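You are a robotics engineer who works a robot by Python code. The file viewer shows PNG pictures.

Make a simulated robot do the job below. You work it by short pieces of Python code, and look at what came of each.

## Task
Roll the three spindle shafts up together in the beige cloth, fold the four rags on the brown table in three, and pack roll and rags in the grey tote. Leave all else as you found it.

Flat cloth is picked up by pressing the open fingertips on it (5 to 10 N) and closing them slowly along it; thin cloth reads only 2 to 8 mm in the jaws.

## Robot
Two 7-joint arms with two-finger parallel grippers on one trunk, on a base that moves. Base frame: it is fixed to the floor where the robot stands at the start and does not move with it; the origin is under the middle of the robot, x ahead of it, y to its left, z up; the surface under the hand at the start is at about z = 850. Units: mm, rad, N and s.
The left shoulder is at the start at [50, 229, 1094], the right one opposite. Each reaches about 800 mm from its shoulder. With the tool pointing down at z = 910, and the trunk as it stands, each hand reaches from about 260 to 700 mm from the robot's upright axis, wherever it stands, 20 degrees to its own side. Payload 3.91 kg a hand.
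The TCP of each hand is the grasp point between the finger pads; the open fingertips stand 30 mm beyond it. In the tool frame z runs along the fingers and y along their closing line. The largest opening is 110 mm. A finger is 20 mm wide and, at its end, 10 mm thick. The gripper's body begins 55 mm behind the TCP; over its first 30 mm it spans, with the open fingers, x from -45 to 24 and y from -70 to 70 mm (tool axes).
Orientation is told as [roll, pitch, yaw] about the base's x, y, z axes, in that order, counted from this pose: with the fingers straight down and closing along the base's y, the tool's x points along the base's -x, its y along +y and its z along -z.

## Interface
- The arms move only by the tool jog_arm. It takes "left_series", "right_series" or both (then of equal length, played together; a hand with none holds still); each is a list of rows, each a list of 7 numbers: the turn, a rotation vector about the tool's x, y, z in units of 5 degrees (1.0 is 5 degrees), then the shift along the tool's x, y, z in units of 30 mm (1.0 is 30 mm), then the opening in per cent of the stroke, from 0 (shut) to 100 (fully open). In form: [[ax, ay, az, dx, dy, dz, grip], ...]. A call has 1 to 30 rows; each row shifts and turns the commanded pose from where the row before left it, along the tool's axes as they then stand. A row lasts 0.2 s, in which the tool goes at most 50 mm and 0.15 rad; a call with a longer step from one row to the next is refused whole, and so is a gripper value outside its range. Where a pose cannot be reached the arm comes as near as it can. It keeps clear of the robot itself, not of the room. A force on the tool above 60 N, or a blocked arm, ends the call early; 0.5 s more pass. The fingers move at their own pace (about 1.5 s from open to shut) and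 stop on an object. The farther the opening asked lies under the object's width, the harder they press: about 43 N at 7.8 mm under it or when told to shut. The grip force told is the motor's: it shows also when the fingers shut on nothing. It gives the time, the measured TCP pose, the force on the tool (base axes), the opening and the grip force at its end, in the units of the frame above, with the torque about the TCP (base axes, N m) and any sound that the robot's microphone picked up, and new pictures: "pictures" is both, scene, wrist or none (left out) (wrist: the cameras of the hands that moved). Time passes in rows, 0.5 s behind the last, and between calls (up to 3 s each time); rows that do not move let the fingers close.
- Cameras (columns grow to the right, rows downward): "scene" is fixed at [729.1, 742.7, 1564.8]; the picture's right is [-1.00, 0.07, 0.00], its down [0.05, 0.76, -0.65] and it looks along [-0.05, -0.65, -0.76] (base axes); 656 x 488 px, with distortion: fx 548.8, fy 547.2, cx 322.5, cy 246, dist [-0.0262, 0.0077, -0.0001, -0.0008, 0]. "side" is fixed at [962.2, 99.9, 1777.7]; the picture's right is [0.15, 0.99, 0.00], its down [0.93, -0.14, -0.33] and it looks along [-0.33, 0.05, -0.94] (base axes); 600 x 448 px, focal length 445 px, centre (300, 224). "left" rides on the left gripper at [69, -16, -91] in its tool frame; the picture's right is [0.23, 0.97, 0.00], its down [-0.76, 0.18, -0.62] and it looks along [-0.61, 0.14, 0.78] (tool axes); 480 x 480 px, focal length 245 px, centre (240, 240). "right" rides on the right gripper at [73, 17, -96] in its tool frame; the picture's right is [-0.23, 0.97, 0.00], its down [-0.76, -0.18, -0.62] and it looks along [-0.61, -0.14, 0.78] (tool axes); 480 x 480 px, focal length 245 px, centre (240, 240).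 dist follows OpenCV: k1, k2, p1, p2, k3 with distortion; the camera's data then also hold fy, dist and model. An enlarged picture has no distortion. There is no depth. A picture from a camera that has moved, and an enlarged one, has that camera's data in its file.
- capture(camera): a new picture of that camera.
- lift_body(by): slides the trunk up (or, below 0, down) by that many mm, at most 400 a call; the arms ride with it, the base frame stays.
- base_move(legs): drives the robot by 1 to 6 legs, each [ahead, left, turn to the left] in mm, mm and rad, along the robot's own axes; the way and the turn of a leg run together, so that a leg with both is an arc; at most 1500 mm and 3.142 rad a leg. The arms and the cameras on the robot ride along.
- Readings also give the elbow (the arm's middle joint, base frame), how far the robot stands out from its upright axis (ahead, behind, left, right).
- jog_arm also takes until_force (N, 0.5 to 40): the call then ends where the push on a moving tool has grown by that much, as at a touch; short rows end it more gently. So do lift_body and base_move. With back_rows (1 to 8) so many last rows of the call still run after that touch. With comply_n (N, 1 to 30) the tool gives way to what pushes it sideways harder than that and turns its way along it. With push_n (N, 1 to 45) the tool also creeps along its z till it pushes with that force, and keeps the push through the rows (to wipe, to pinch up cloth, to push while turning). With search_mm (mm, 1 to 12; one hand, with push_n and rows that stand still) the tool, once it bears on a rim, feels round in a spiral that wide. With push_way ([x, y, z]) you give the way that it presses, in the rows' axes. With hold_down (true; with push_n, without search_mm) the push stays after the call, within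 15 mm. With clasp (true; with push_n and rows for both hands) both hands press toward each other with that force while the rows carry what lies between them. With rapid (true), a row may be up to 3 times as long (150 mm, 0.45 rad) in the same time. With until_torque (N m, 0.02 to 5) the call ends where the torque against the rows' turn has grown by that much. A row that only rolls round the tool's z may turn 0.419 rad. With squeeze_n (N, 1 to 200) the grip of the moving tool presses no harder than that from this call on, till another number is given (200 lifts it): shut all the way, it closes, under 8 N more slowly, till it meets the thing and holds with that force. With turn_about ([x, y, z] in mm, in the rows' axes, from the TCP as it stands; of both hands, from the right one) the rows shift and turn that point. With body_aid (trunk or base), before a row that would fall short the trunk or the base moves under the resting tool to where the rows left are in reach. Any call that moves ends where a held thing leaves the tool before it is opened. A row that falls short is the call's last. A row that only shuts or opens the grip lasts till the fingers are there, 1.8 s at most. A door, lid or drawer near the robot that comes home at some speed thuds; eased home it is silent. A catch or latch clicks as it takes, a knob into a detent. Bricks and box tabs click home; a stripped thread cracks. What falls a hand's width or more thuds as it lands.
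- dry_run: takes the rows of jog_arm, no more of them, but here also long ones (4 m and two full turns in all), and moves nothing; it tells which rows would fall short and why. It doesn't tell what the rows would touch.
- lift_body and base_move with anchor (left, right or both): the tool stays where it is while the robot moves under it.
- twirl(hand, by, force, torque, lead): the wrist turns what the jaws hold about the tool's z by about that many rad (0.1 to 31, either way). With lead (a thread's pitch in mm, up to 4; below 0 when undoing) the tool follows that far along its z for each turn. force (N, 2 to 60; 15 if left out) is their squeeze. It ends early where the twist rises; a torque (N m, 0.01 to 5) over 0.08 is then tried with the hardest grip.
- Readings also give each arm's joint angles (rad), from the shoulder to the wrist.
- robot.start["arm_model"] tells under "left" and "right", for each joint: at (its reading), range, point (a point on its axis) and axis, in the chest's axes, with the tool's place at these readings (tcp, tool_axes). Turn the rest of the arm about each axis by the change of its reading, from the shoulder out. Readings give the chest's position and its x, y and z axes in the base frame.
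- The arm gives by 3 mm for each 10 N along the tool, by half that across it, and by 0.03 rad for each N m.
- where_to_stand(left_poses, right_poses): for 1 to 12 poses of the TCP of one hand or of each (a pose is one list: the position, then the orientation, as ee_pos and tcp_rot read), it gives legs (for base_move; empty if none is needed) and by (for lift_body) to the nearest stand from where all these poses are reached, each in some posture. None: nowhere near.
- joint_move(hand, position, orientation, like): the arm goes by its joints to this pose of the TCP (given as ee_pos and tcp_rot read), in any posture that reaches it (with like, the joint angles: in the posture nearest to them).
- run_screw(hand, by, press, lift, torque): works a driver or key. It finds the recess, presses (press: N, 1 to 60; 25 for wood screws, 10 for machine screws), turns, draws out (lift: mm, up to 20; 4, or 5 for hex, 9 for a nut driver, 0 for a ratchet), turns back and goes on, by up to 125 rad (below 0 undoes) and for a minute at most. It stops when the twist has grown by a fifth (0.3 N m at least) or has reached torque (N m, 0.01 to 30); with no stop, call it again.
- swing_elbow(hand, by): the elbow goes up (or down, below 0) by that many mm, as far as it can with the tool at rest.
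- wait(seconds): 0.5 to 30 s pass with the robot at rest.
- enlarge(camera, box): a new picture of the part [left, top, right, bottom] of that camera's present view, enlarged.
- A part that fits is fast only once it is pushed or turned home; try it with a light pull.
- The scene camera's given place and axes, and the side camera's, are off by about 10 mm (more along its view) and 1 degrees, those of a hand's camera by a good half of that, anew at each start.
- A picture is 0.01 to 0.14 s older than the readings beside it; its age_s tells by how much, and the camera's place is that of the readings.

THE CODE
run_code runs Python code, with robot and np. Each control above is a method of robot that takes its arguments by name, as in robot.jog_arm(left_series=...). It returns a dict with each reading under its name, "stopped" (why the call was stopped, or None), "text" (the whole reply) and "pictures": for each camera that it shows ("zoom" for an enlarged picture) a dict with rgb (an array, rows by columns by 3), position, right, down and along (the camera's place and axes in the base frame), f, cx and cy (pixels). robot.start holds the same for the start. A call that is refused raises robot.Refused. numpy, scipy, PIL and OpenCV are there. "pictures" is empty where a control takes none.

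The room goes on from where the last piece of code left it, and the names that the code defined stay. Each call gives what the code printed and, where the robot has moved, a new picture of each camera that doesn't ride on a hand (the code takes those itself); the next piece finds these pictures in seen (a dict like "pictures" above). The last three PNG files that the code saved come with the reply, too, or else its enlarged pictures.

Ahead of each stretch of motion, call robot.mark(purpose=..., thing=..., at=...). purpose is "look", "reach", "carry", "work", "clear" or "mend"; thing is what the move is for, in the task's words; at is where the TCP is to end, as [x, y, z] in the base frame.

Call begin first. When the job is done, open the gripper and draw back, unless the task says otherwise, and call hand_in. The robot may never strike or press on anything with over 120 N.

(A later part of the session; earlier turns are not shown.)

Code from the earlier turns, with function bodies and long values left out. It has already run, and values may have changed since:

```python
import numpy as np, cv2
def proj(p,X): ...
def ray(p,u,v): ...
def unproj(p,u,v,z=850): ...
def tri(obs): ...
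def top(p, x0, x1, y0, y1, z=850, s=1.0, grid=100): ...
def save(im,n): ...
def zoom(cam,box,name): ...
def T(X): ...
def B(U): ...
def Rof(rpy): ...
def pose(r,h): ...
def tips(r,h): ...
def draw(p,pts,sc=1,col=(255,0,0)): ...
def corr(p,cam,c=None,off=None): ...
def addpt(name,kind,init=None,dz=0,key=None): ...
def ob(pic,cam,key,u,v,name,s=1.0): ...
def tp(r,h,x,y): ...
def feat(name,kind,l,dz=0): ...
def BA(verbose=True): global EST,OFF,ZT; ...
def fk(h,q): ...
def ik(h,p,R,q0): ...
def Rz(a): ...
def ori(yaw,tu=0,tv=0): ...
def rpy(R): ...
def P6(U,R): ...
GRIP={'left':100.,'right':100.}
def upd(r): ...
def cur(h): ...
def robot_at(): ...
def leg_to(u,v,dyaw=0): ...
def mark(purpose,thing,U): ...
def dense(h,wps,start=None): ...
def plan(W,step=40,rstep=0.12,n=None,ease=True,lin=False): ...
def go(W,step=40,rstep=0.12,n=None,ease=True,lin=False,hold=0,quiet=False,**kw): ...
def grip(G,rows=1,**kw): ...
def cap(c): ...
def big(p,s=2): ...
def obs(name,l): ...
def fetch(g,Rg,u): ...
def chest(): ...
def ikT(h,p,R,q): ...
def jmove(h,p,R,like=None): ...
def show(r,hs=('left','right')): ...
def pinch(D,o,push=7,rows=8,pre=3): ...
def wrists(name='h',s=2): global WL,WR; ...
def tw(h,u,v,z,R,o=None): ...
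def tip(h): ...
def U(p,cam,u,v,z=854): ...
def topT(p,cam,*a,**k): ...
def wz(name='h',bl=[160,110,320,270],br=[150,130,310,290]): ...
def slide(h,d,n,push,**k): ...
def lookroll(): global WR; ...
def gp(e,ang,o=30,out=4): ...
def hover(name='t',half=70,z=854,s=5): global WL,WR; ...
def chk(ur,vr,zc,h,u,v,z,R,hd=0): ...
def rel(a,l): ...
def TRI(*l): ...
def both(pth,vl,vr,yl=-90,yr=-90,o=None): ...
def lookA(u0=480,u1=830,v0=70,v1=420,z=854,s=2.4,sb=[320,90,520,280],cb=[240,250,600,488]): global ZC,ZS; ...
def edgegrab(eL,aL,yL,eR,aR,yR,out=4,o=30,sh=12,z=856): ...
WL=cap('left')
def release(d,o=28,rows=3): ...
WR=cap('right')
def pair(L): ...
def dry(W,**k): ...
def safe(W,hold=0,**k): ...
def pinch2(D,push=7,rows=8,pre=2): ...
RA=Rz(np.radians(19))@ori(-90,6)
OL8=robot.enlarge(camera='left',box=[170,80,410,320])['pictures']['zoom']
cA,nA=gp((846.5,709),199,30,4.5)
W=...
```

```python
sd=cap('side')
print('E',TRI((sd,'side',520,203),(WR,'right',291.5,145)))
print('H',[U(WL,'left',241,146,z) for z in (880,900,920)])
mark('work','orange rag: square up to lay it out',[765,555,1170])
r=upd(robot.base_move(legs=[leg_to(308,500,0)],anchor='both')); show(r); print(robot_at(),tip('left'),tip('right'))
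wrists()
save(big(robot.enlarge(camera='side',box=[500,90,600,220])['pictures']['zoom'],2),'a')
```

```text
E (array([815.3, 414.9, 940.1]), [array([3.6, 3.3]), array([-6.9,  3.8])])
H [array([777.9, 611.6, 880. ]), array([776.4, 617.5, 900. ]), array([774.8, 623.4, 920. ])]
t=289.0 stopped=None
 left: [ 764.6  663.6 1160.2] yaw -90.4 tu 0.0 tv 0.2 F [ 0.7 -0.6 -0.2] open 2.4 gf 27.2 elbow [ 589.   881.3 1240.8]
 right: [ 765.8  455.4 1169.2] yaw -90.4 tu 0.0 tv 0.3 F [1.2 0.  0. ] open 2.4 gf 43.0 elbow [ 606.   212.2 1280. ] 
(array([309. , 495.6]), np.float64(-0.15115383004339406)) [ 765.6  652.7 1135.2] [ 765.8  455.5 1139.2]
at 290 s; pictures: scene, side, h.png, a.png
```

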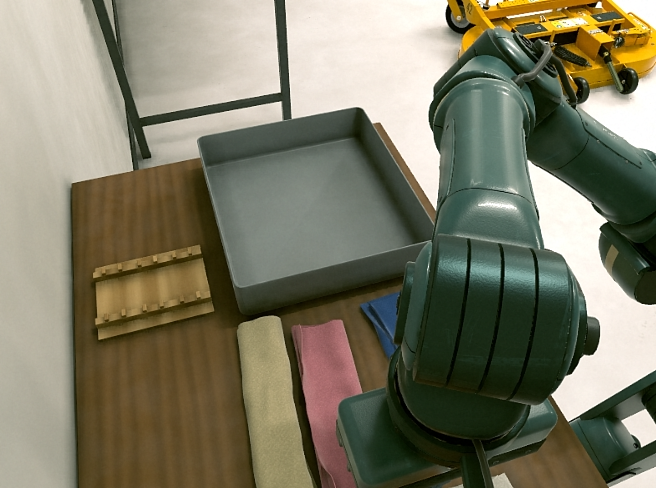

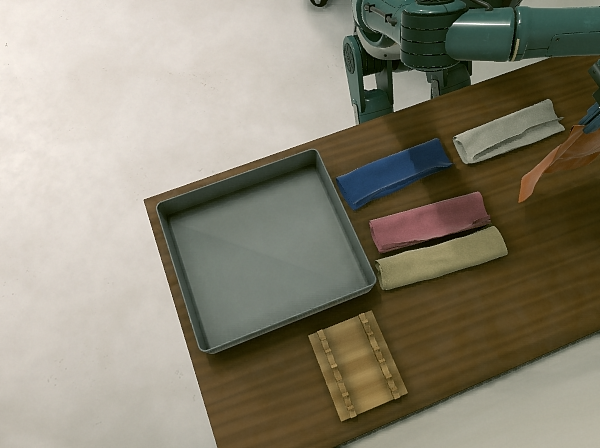

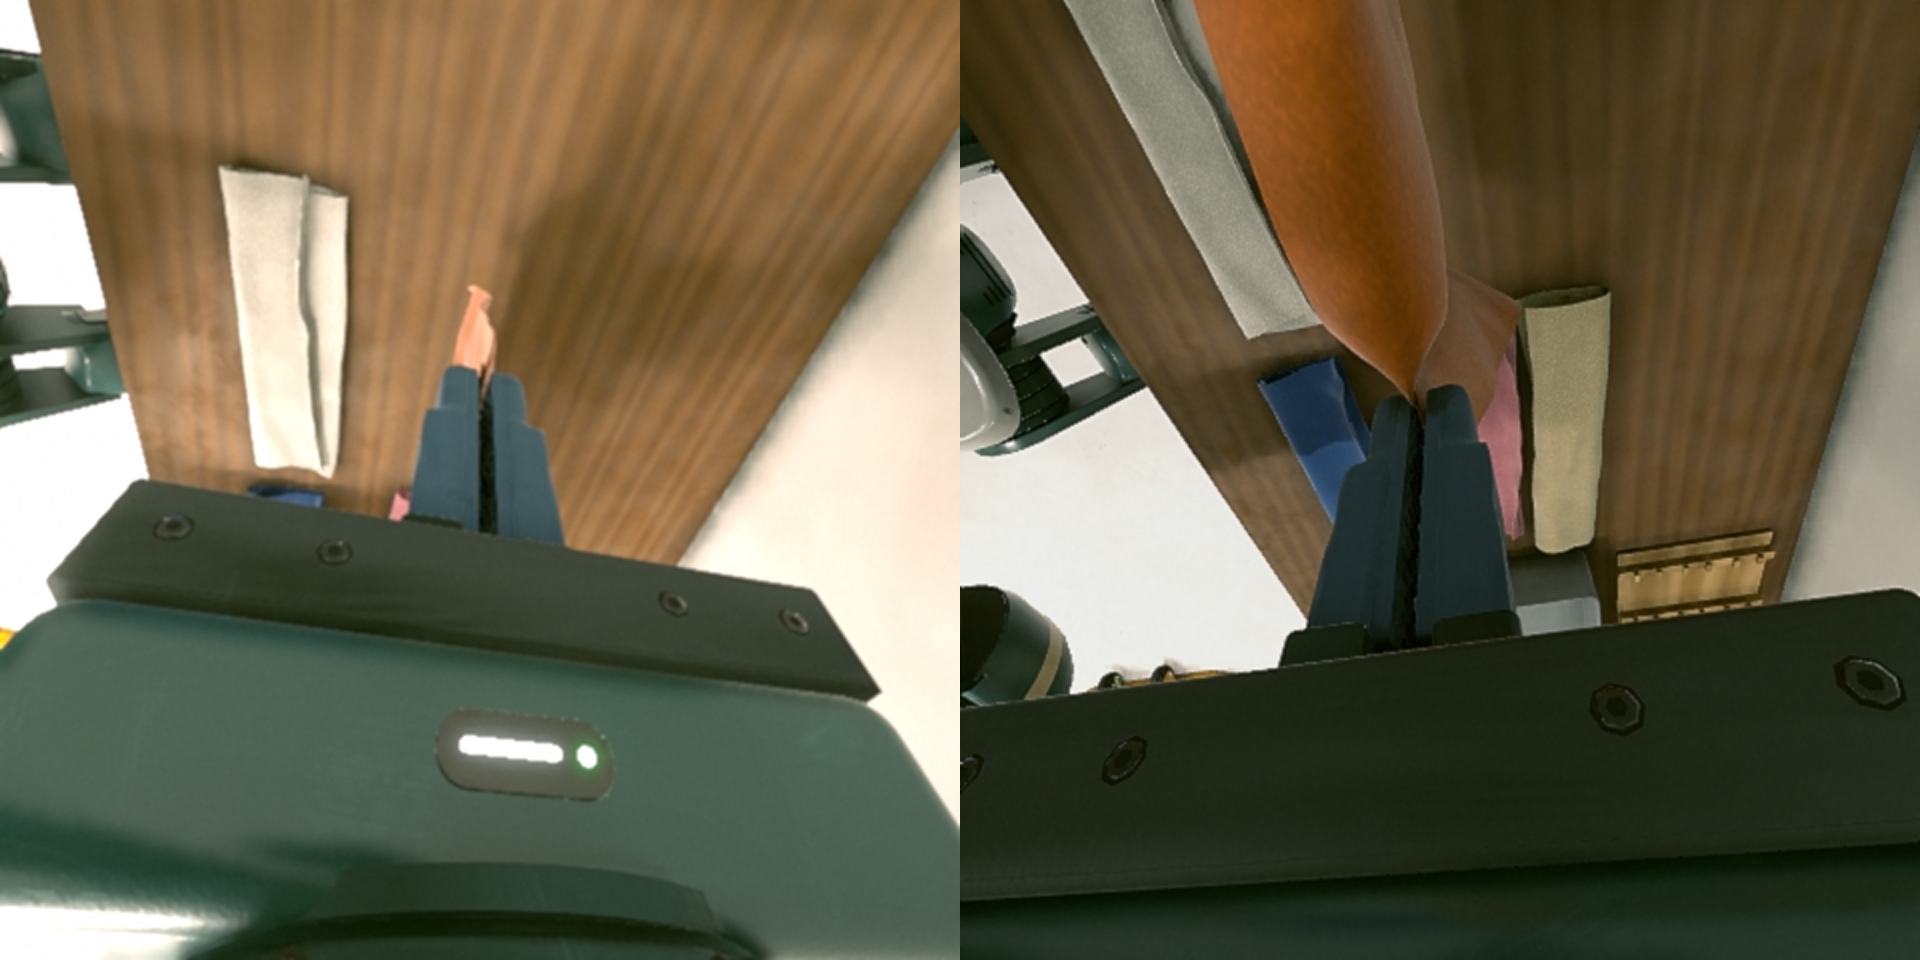

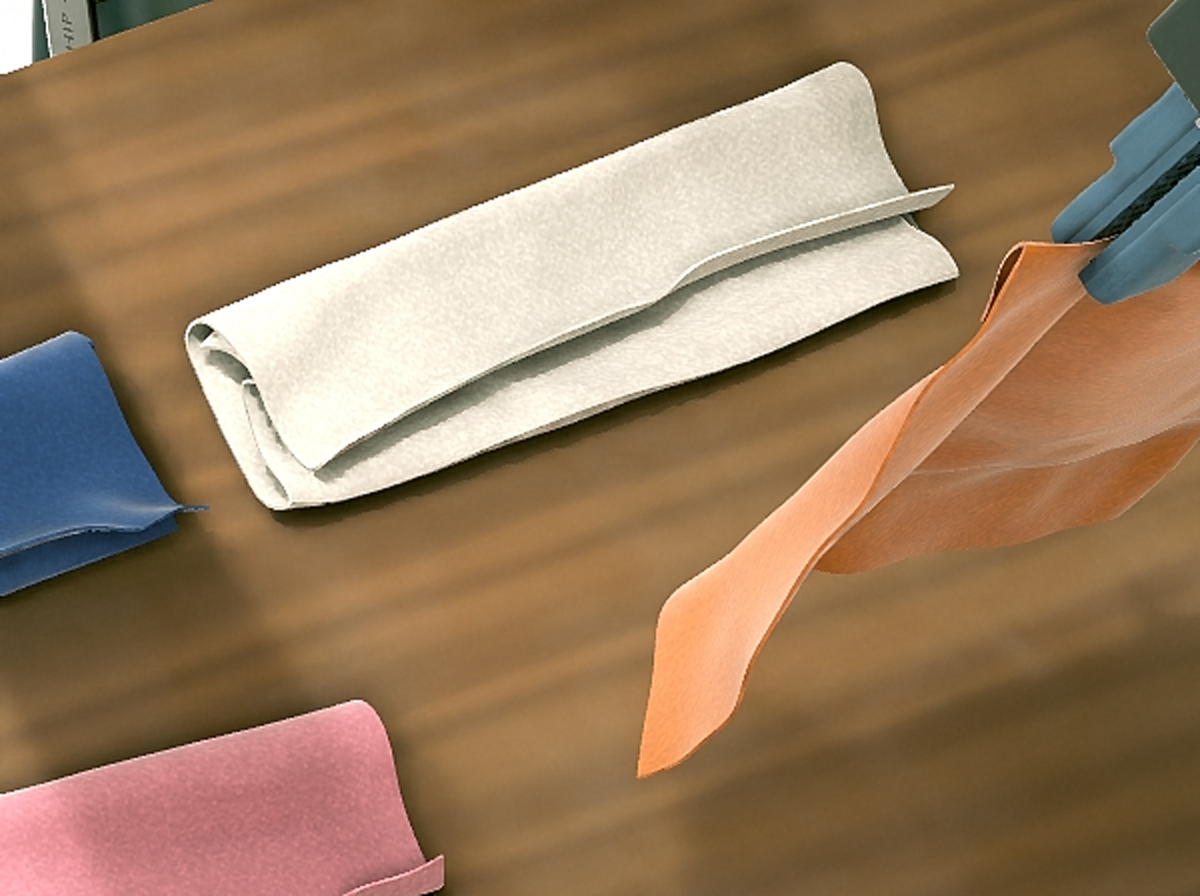

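```python
mark('work','orange rag: lay it flat on the table',[720,558,950])
W={'left':[tw('left',840,660,1135,ori(-90,6)),tw('left',905,661,1108,ori(-90,14))],'right':[tw('right',840,457,1125,ori(-90,6)),tw('right',905,457,1092,ori(-90,14))]}
r=safe(W,step=22,hold=3)
print(tip('left'),tip('right'))
wrists()
SD=robot.enlarge(camera='side',box=[490,170,600,310])['pictures']['zoom']; save(big(SD,2),'a')
```

```text
9 rows: every row is in reach
t=292.0 stopped=None
 left: [ 896.8  671.6 1131.6] yaw -90.1 tu 14.1 tv 0.1 F [ 0.6 -0.5 -0.5] open 2.4 gf 26.9 elbow [ 617.8  841.9 1231. ]
 right: [ 897.5  457.1 1120.5] yaw -90.1 tu 14.1 tv -0.0 F [0.7 1.  0.1] open 2.4 gf 43.2 elbow [ 635.   257.8 1242.8] 
[ 905.1  660.7 1107.5] [ 904.8  457.1 1091.4]
at 293 s; pictures: scene, side, h.png, a.png
```

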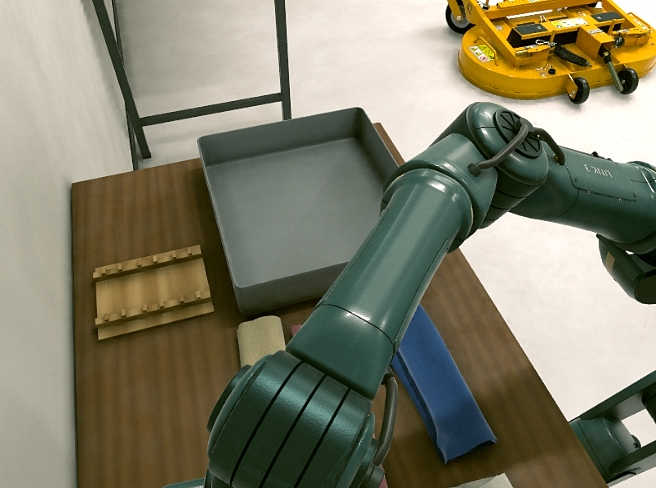

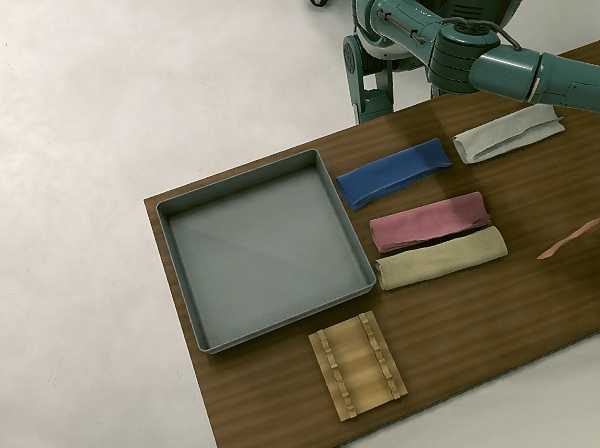

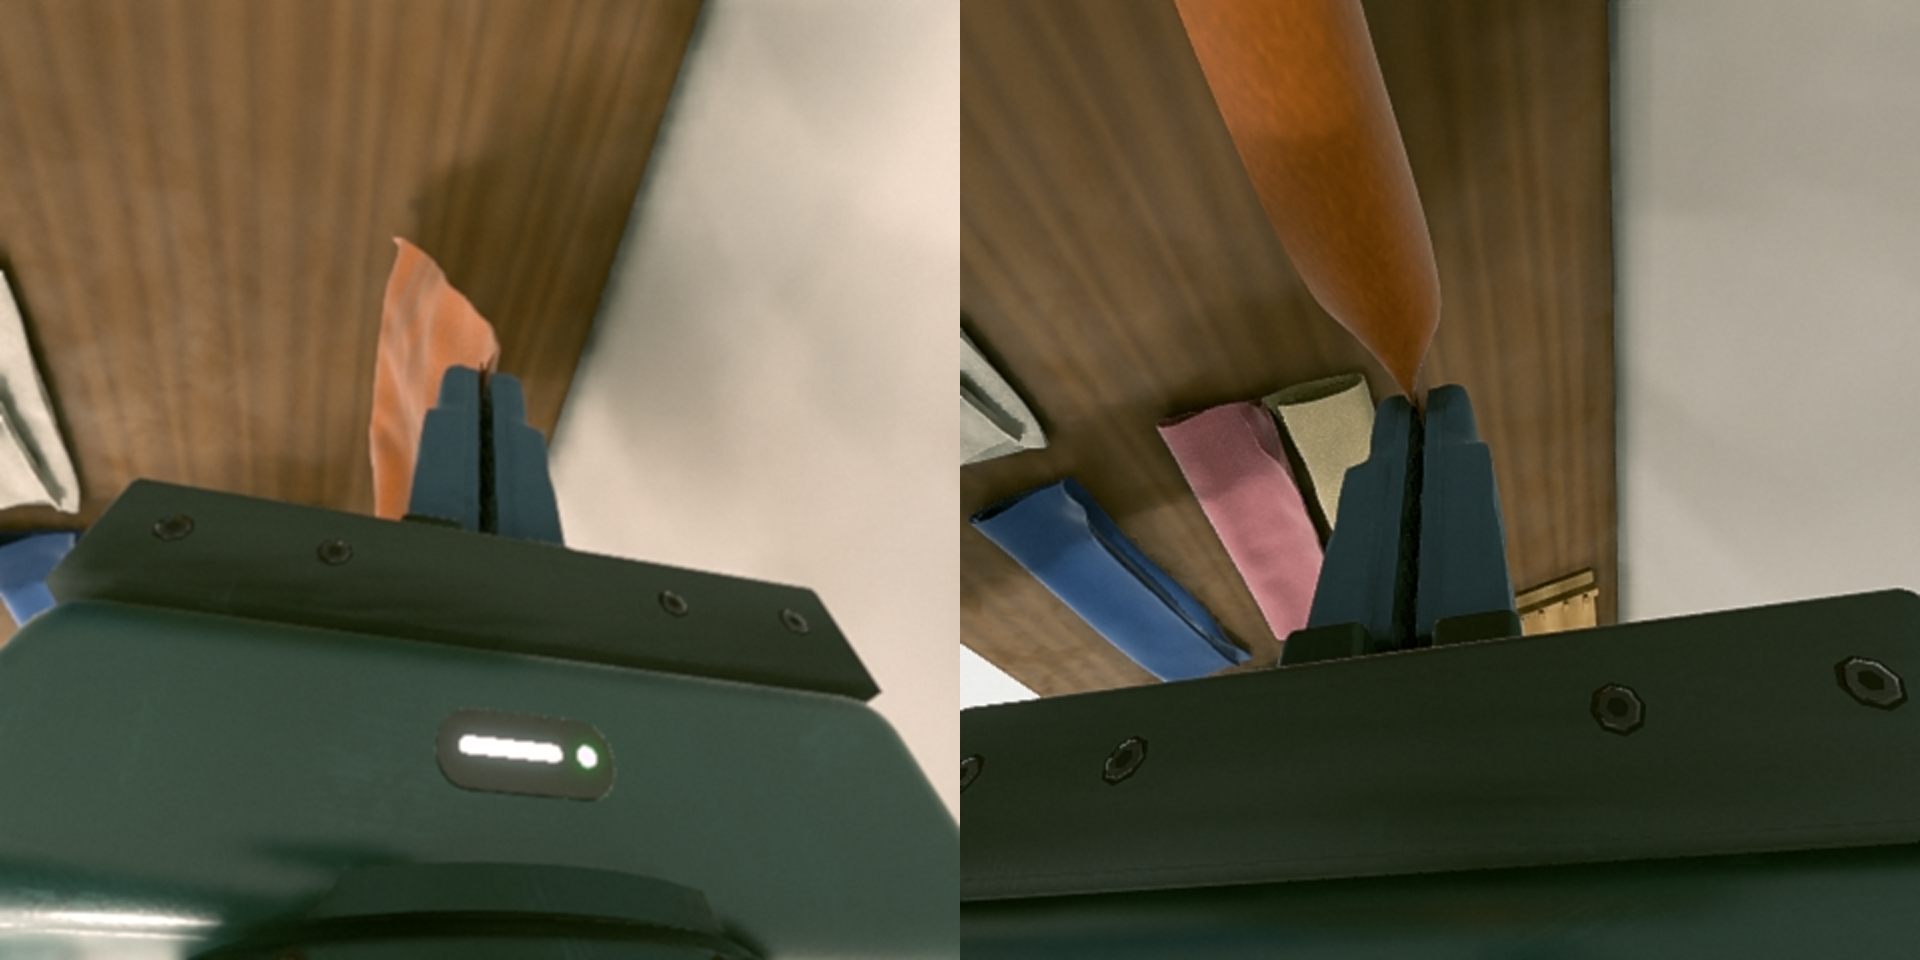

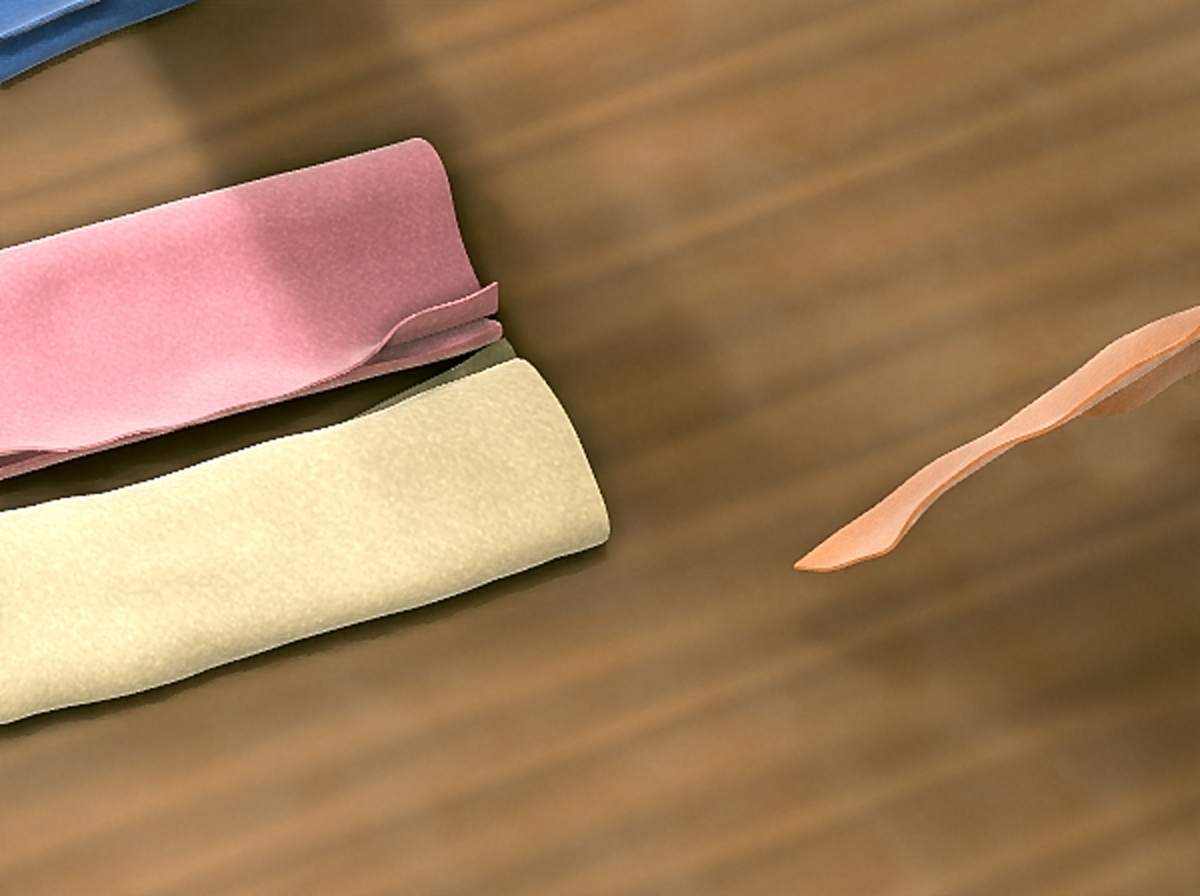

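```python
P=[(900,1064,14),(880,1044,14),(838,1020,14),(780,968,12),(732,918,8)]
W={'left':[tw('left',u-du,661,z+dz,ori(-90,t)) for (u,z,t),du,dz in zip(P,(0,2,6,12,18),(17,16,13,7,0))],'right':[tw('right',u,457,z,ori(-90,t)) for u,z,t in P]}
r=safe(W,step=20,hold=1)
print(tip('left'),tip('right'))
wrists()
SD=robot.enlarge(camera='side',box=[460,130,600,290])['pictures']['zoom']
save(np.hstack([topT(SD,'side',660,980,380,700,z=854,s=2,grid=25),topT(WL,'left',660,980,400,720,z=854,s=2,grid=25),topT(WR,'right',660,980,380,700,z=854,s=2,grid=25)]),'t')
```

```text
17 rows: every row is in reach
t=296.6 stopped=None
 left: [708.4 671.1 943.2] yaw -89.9 tu 8.0 tv 0.0 F [ 0.9 -1.6 -0.1] open 2.4 gf 27.0 elbow [ 569.7  947.6 1167.8]
 right: [727.2 456.7 949. ] yaw -89.9 tu 8.3 tv 0.2 F [ 0.4  1.7 -0.2] open 2.4 gf 42.8 elbow [ 632.   174.4 1215. ] 
[713.6 660.1 918.5] [731.6 456.8 919.3]
at 297 s; pictures: scene, side, h.png, t.png
```

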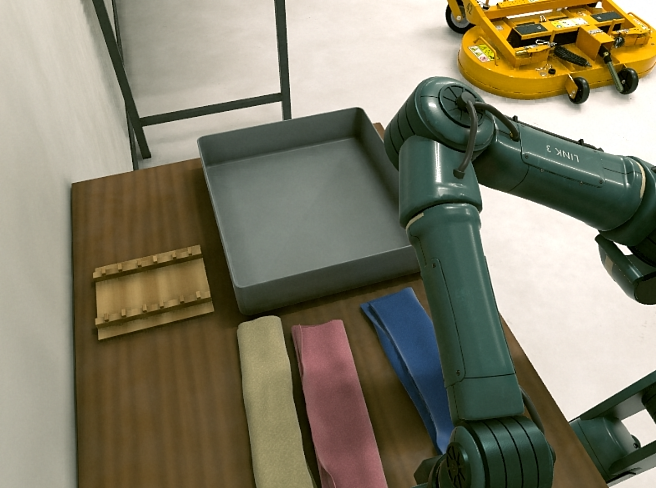

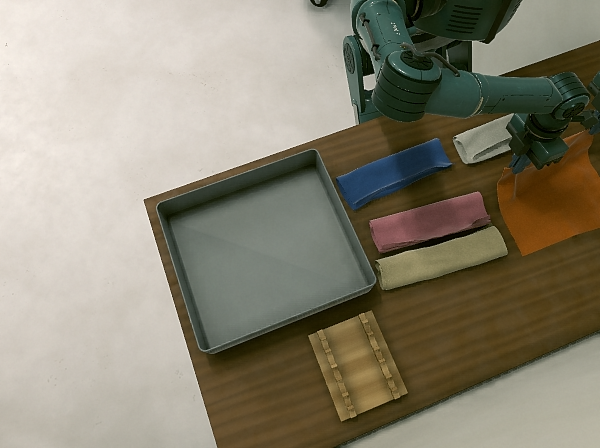

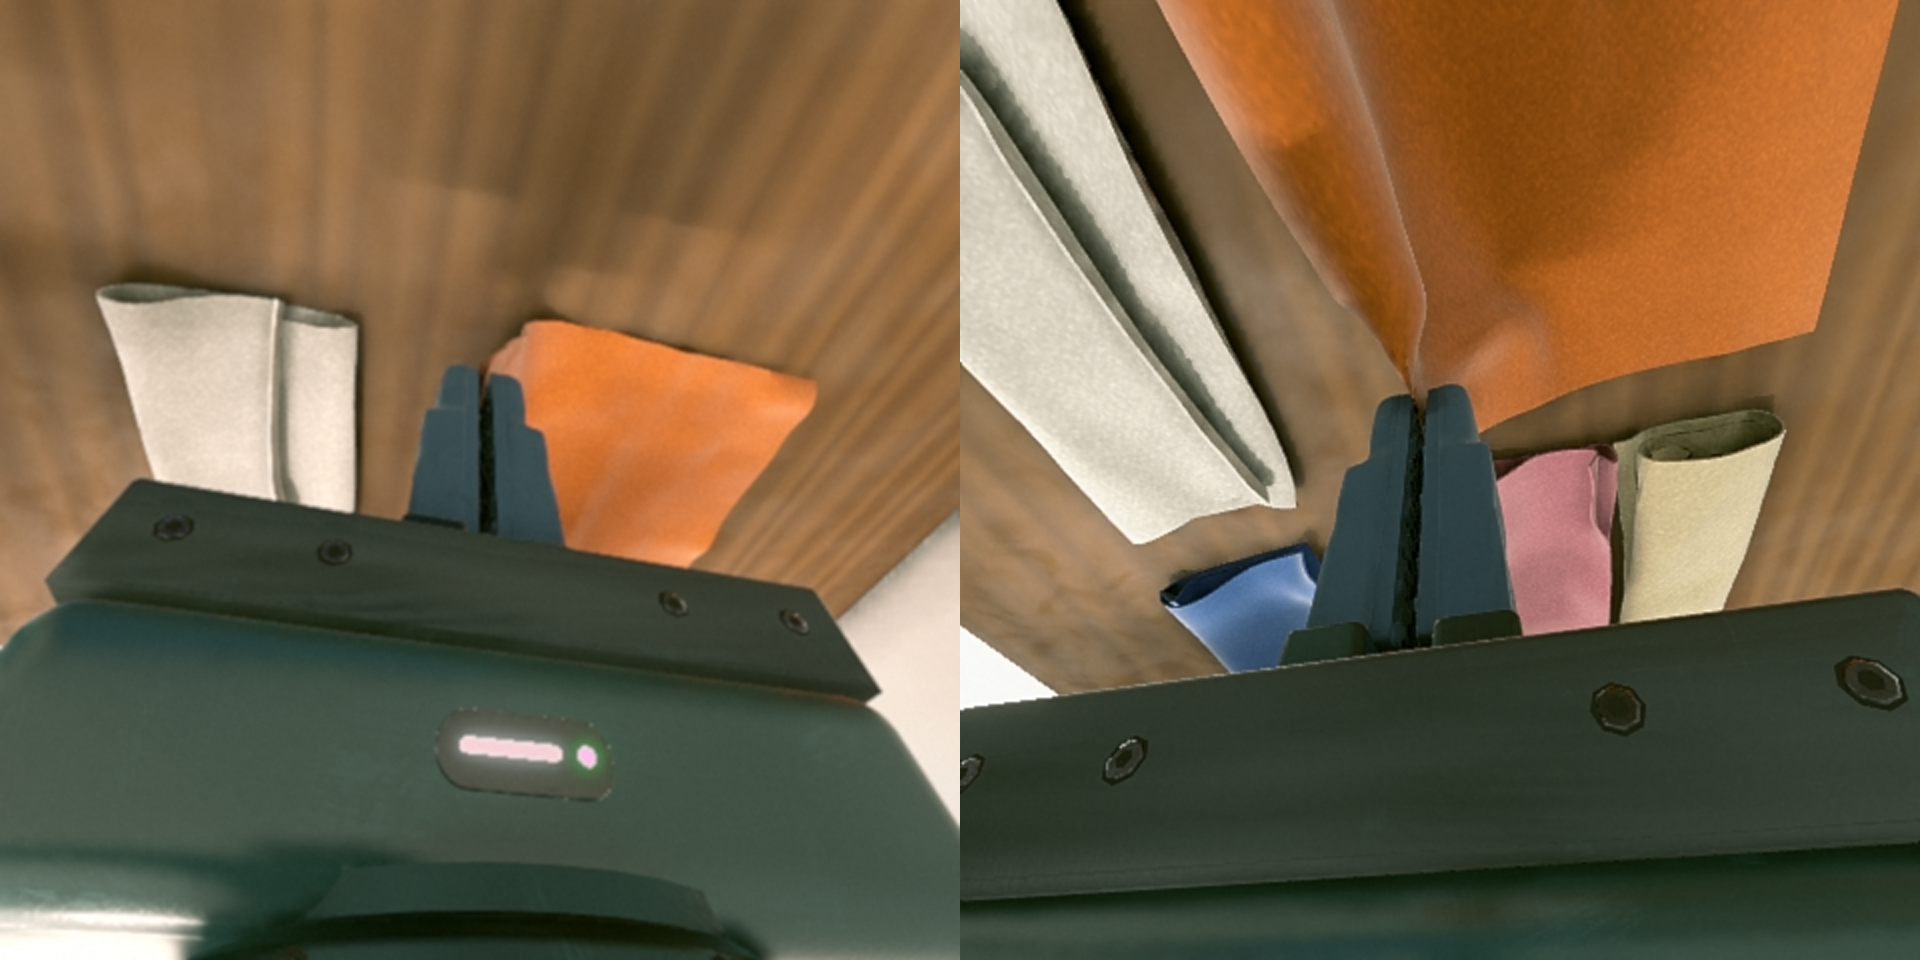

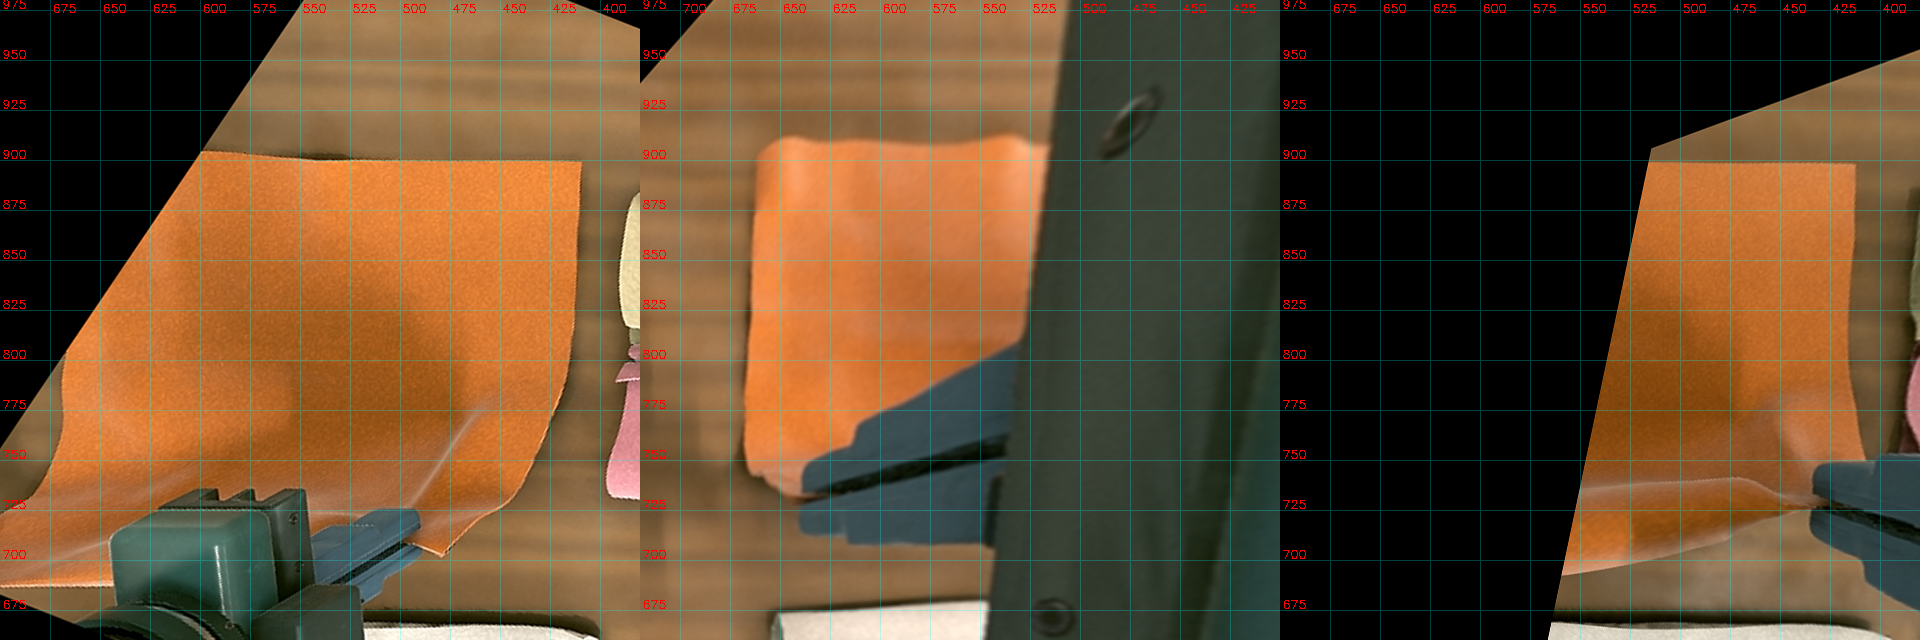

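```python
mark('work','orange rag: fold the first third over',[778,558,897])
W={'left':[tw('left',722,659,908,ori(-90,0)),tw('left',745,659,903,ori(-90,-10)),tw('left',770,659,888,ori(-90,-20)),tw('left',786,659,870,ori(-90,-28))],
   'right':[tw('right',727,457,899,ori(-90,0)),tw('right',738,457,889,ori(-90,-10)),tw('right',756,457,880,ori(-90,-20)),tw('right',769,457,869,ori(-90,-28))]}
r=safe(W,step=12,rstep=0.09,hold=1)
print(tip('left'),tip('right'))
wrists()
SD=robot.enlarge(camera='side',box=[460,130,600,290])['pictures']['zoom']
save(np.hstack([topT(SD,'side',660,980,380,700,z=856,s=2,grid=25),topT(WL,'left',660,980,400,720,z=856,s=2,grid=25),topT(WR,'right',660,980,380,700,z=856,s=2,grid=25)]),'t')
```

```text
12 rows: every row is in reach
t=299.4 stopped=None
 left: [798.9 669.9 891.4] yaw -90.0 tu -27.9 tv 0.1 F [0.6 0.3 1.1] open 2.4 gf 25.8 elbow [ 648.9  843.  1116.1]
 right: [782.1 457.4 894.4] yaw -89.8 tu -28.3 tv -0.3 F [ 1.8 -0.1 -0.1] open 2.4 gf 42.6 elbow [ 668.7  243.8 1119.1] 
[785.9 658.9 869.9] [767.9 457.3 868. ]
at 300 s; pictures: scene, side, h.png, t.png
```

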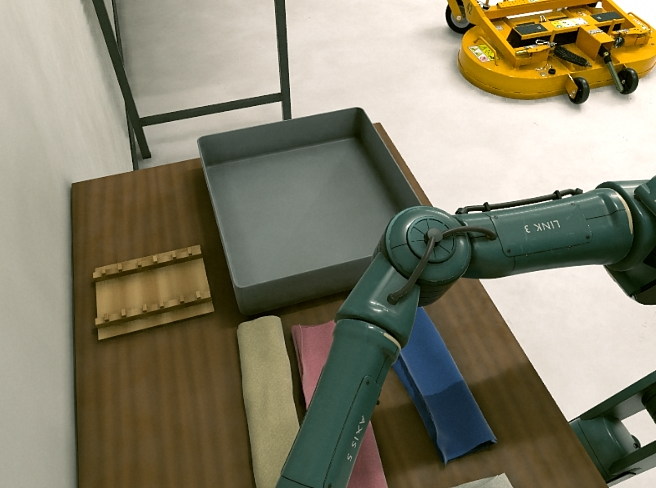

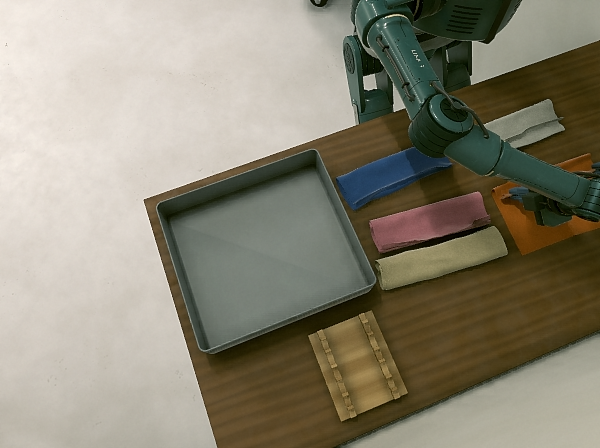

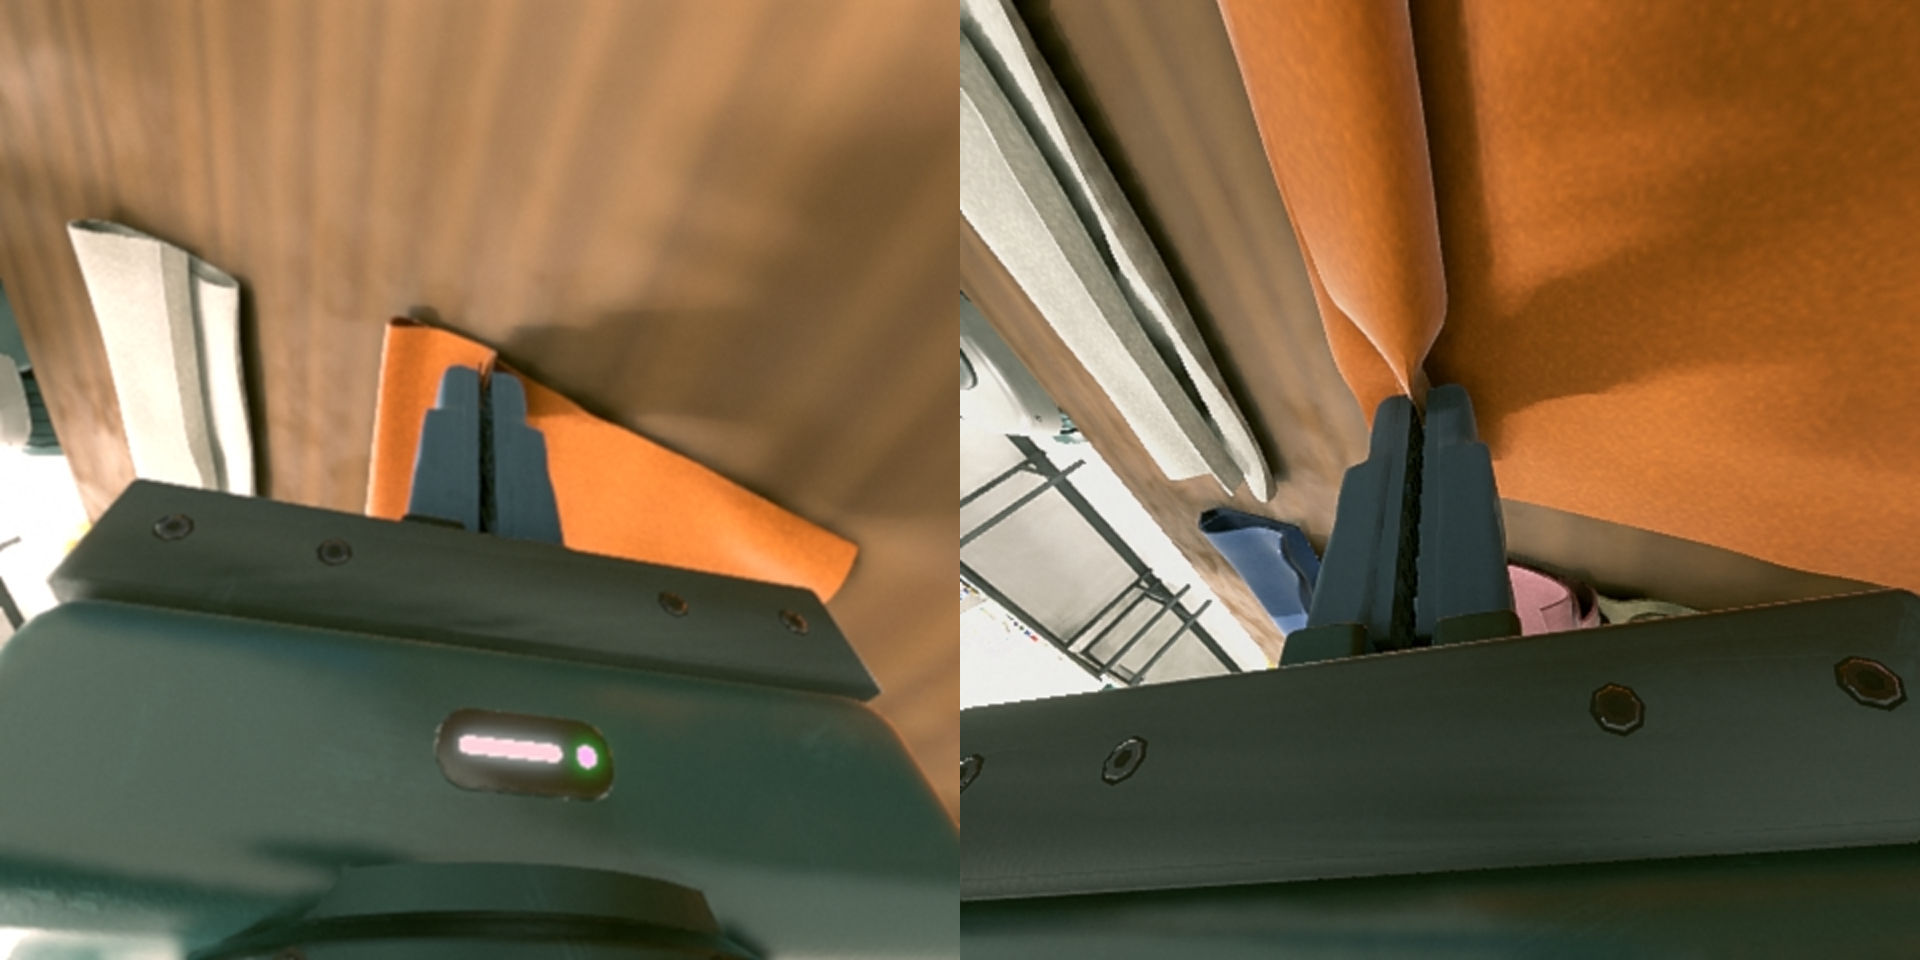

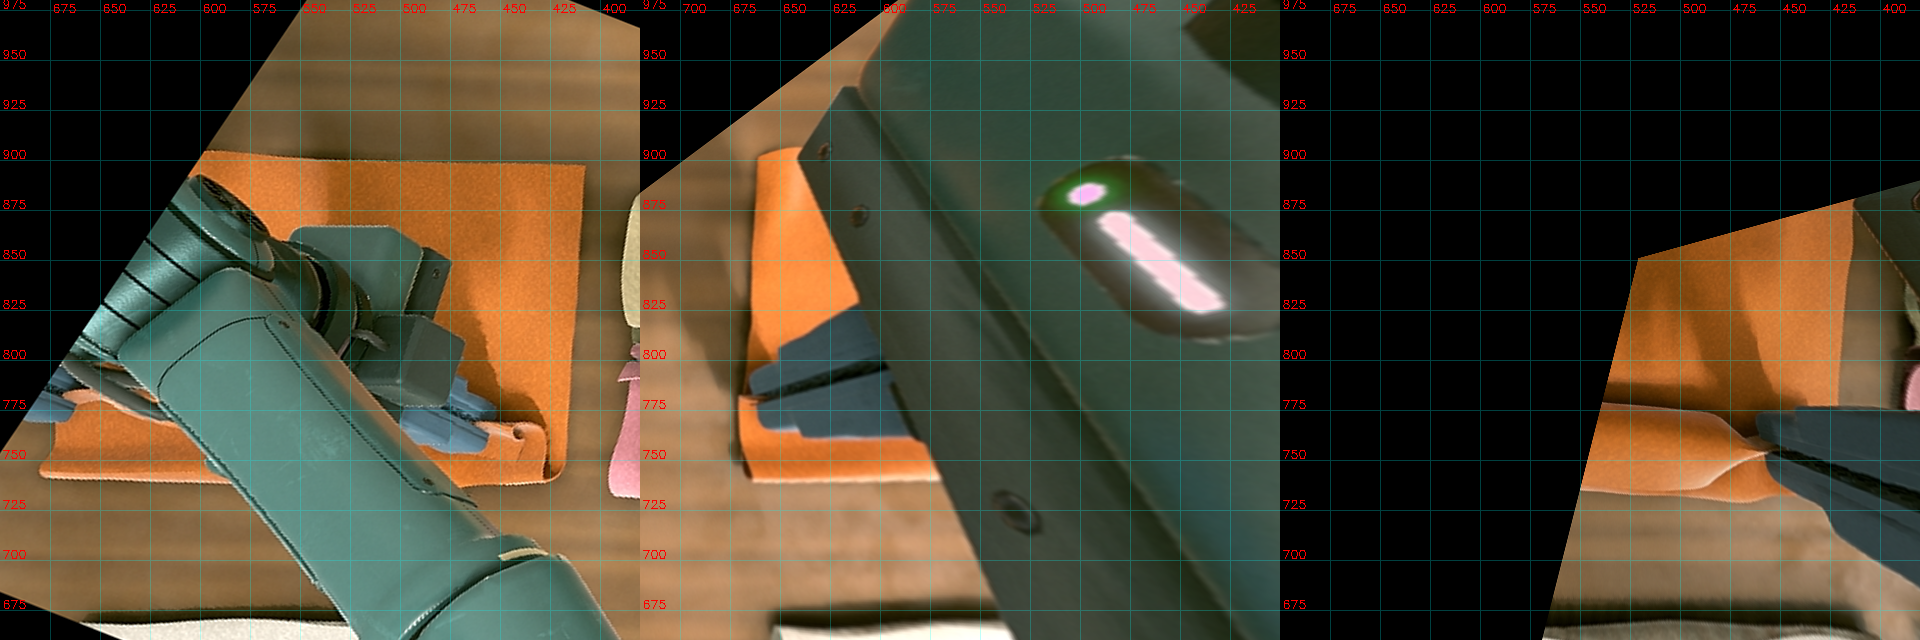

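```python
mark('clear','orange rag: let go of the first flap',[770,558,905])
release(-1,o=46,rows=4)
print(tip('left'),tip('right'))
wrists()
SD=robot.enlarge(camera='side',box=[480,140,600,240])['pictures']['zoom']; save(big(SD,2),'a')
```

```text
t=300.9 stopped=None
 left: [783.7 670.7 899.5] yaw -89.9 tu -28.4 tv -0.3 F [0.7 0.3 0.9] open 45.9 gf 0.2 elbow [ 643.   856.6 1120.9]
 right: [767.8 456.7 903.1] yaw -90.0 tu -28.4 tv -0.1 F [ 2.2 -0.3  0.1] open 46.2 gf 0.0 elbow [ 666.7  232.  1126.1] 
[770.4 659.6 878.1] [753.5 456.6 876.7]
at 301 s; pictures: scene, side, h.png, a.png
```

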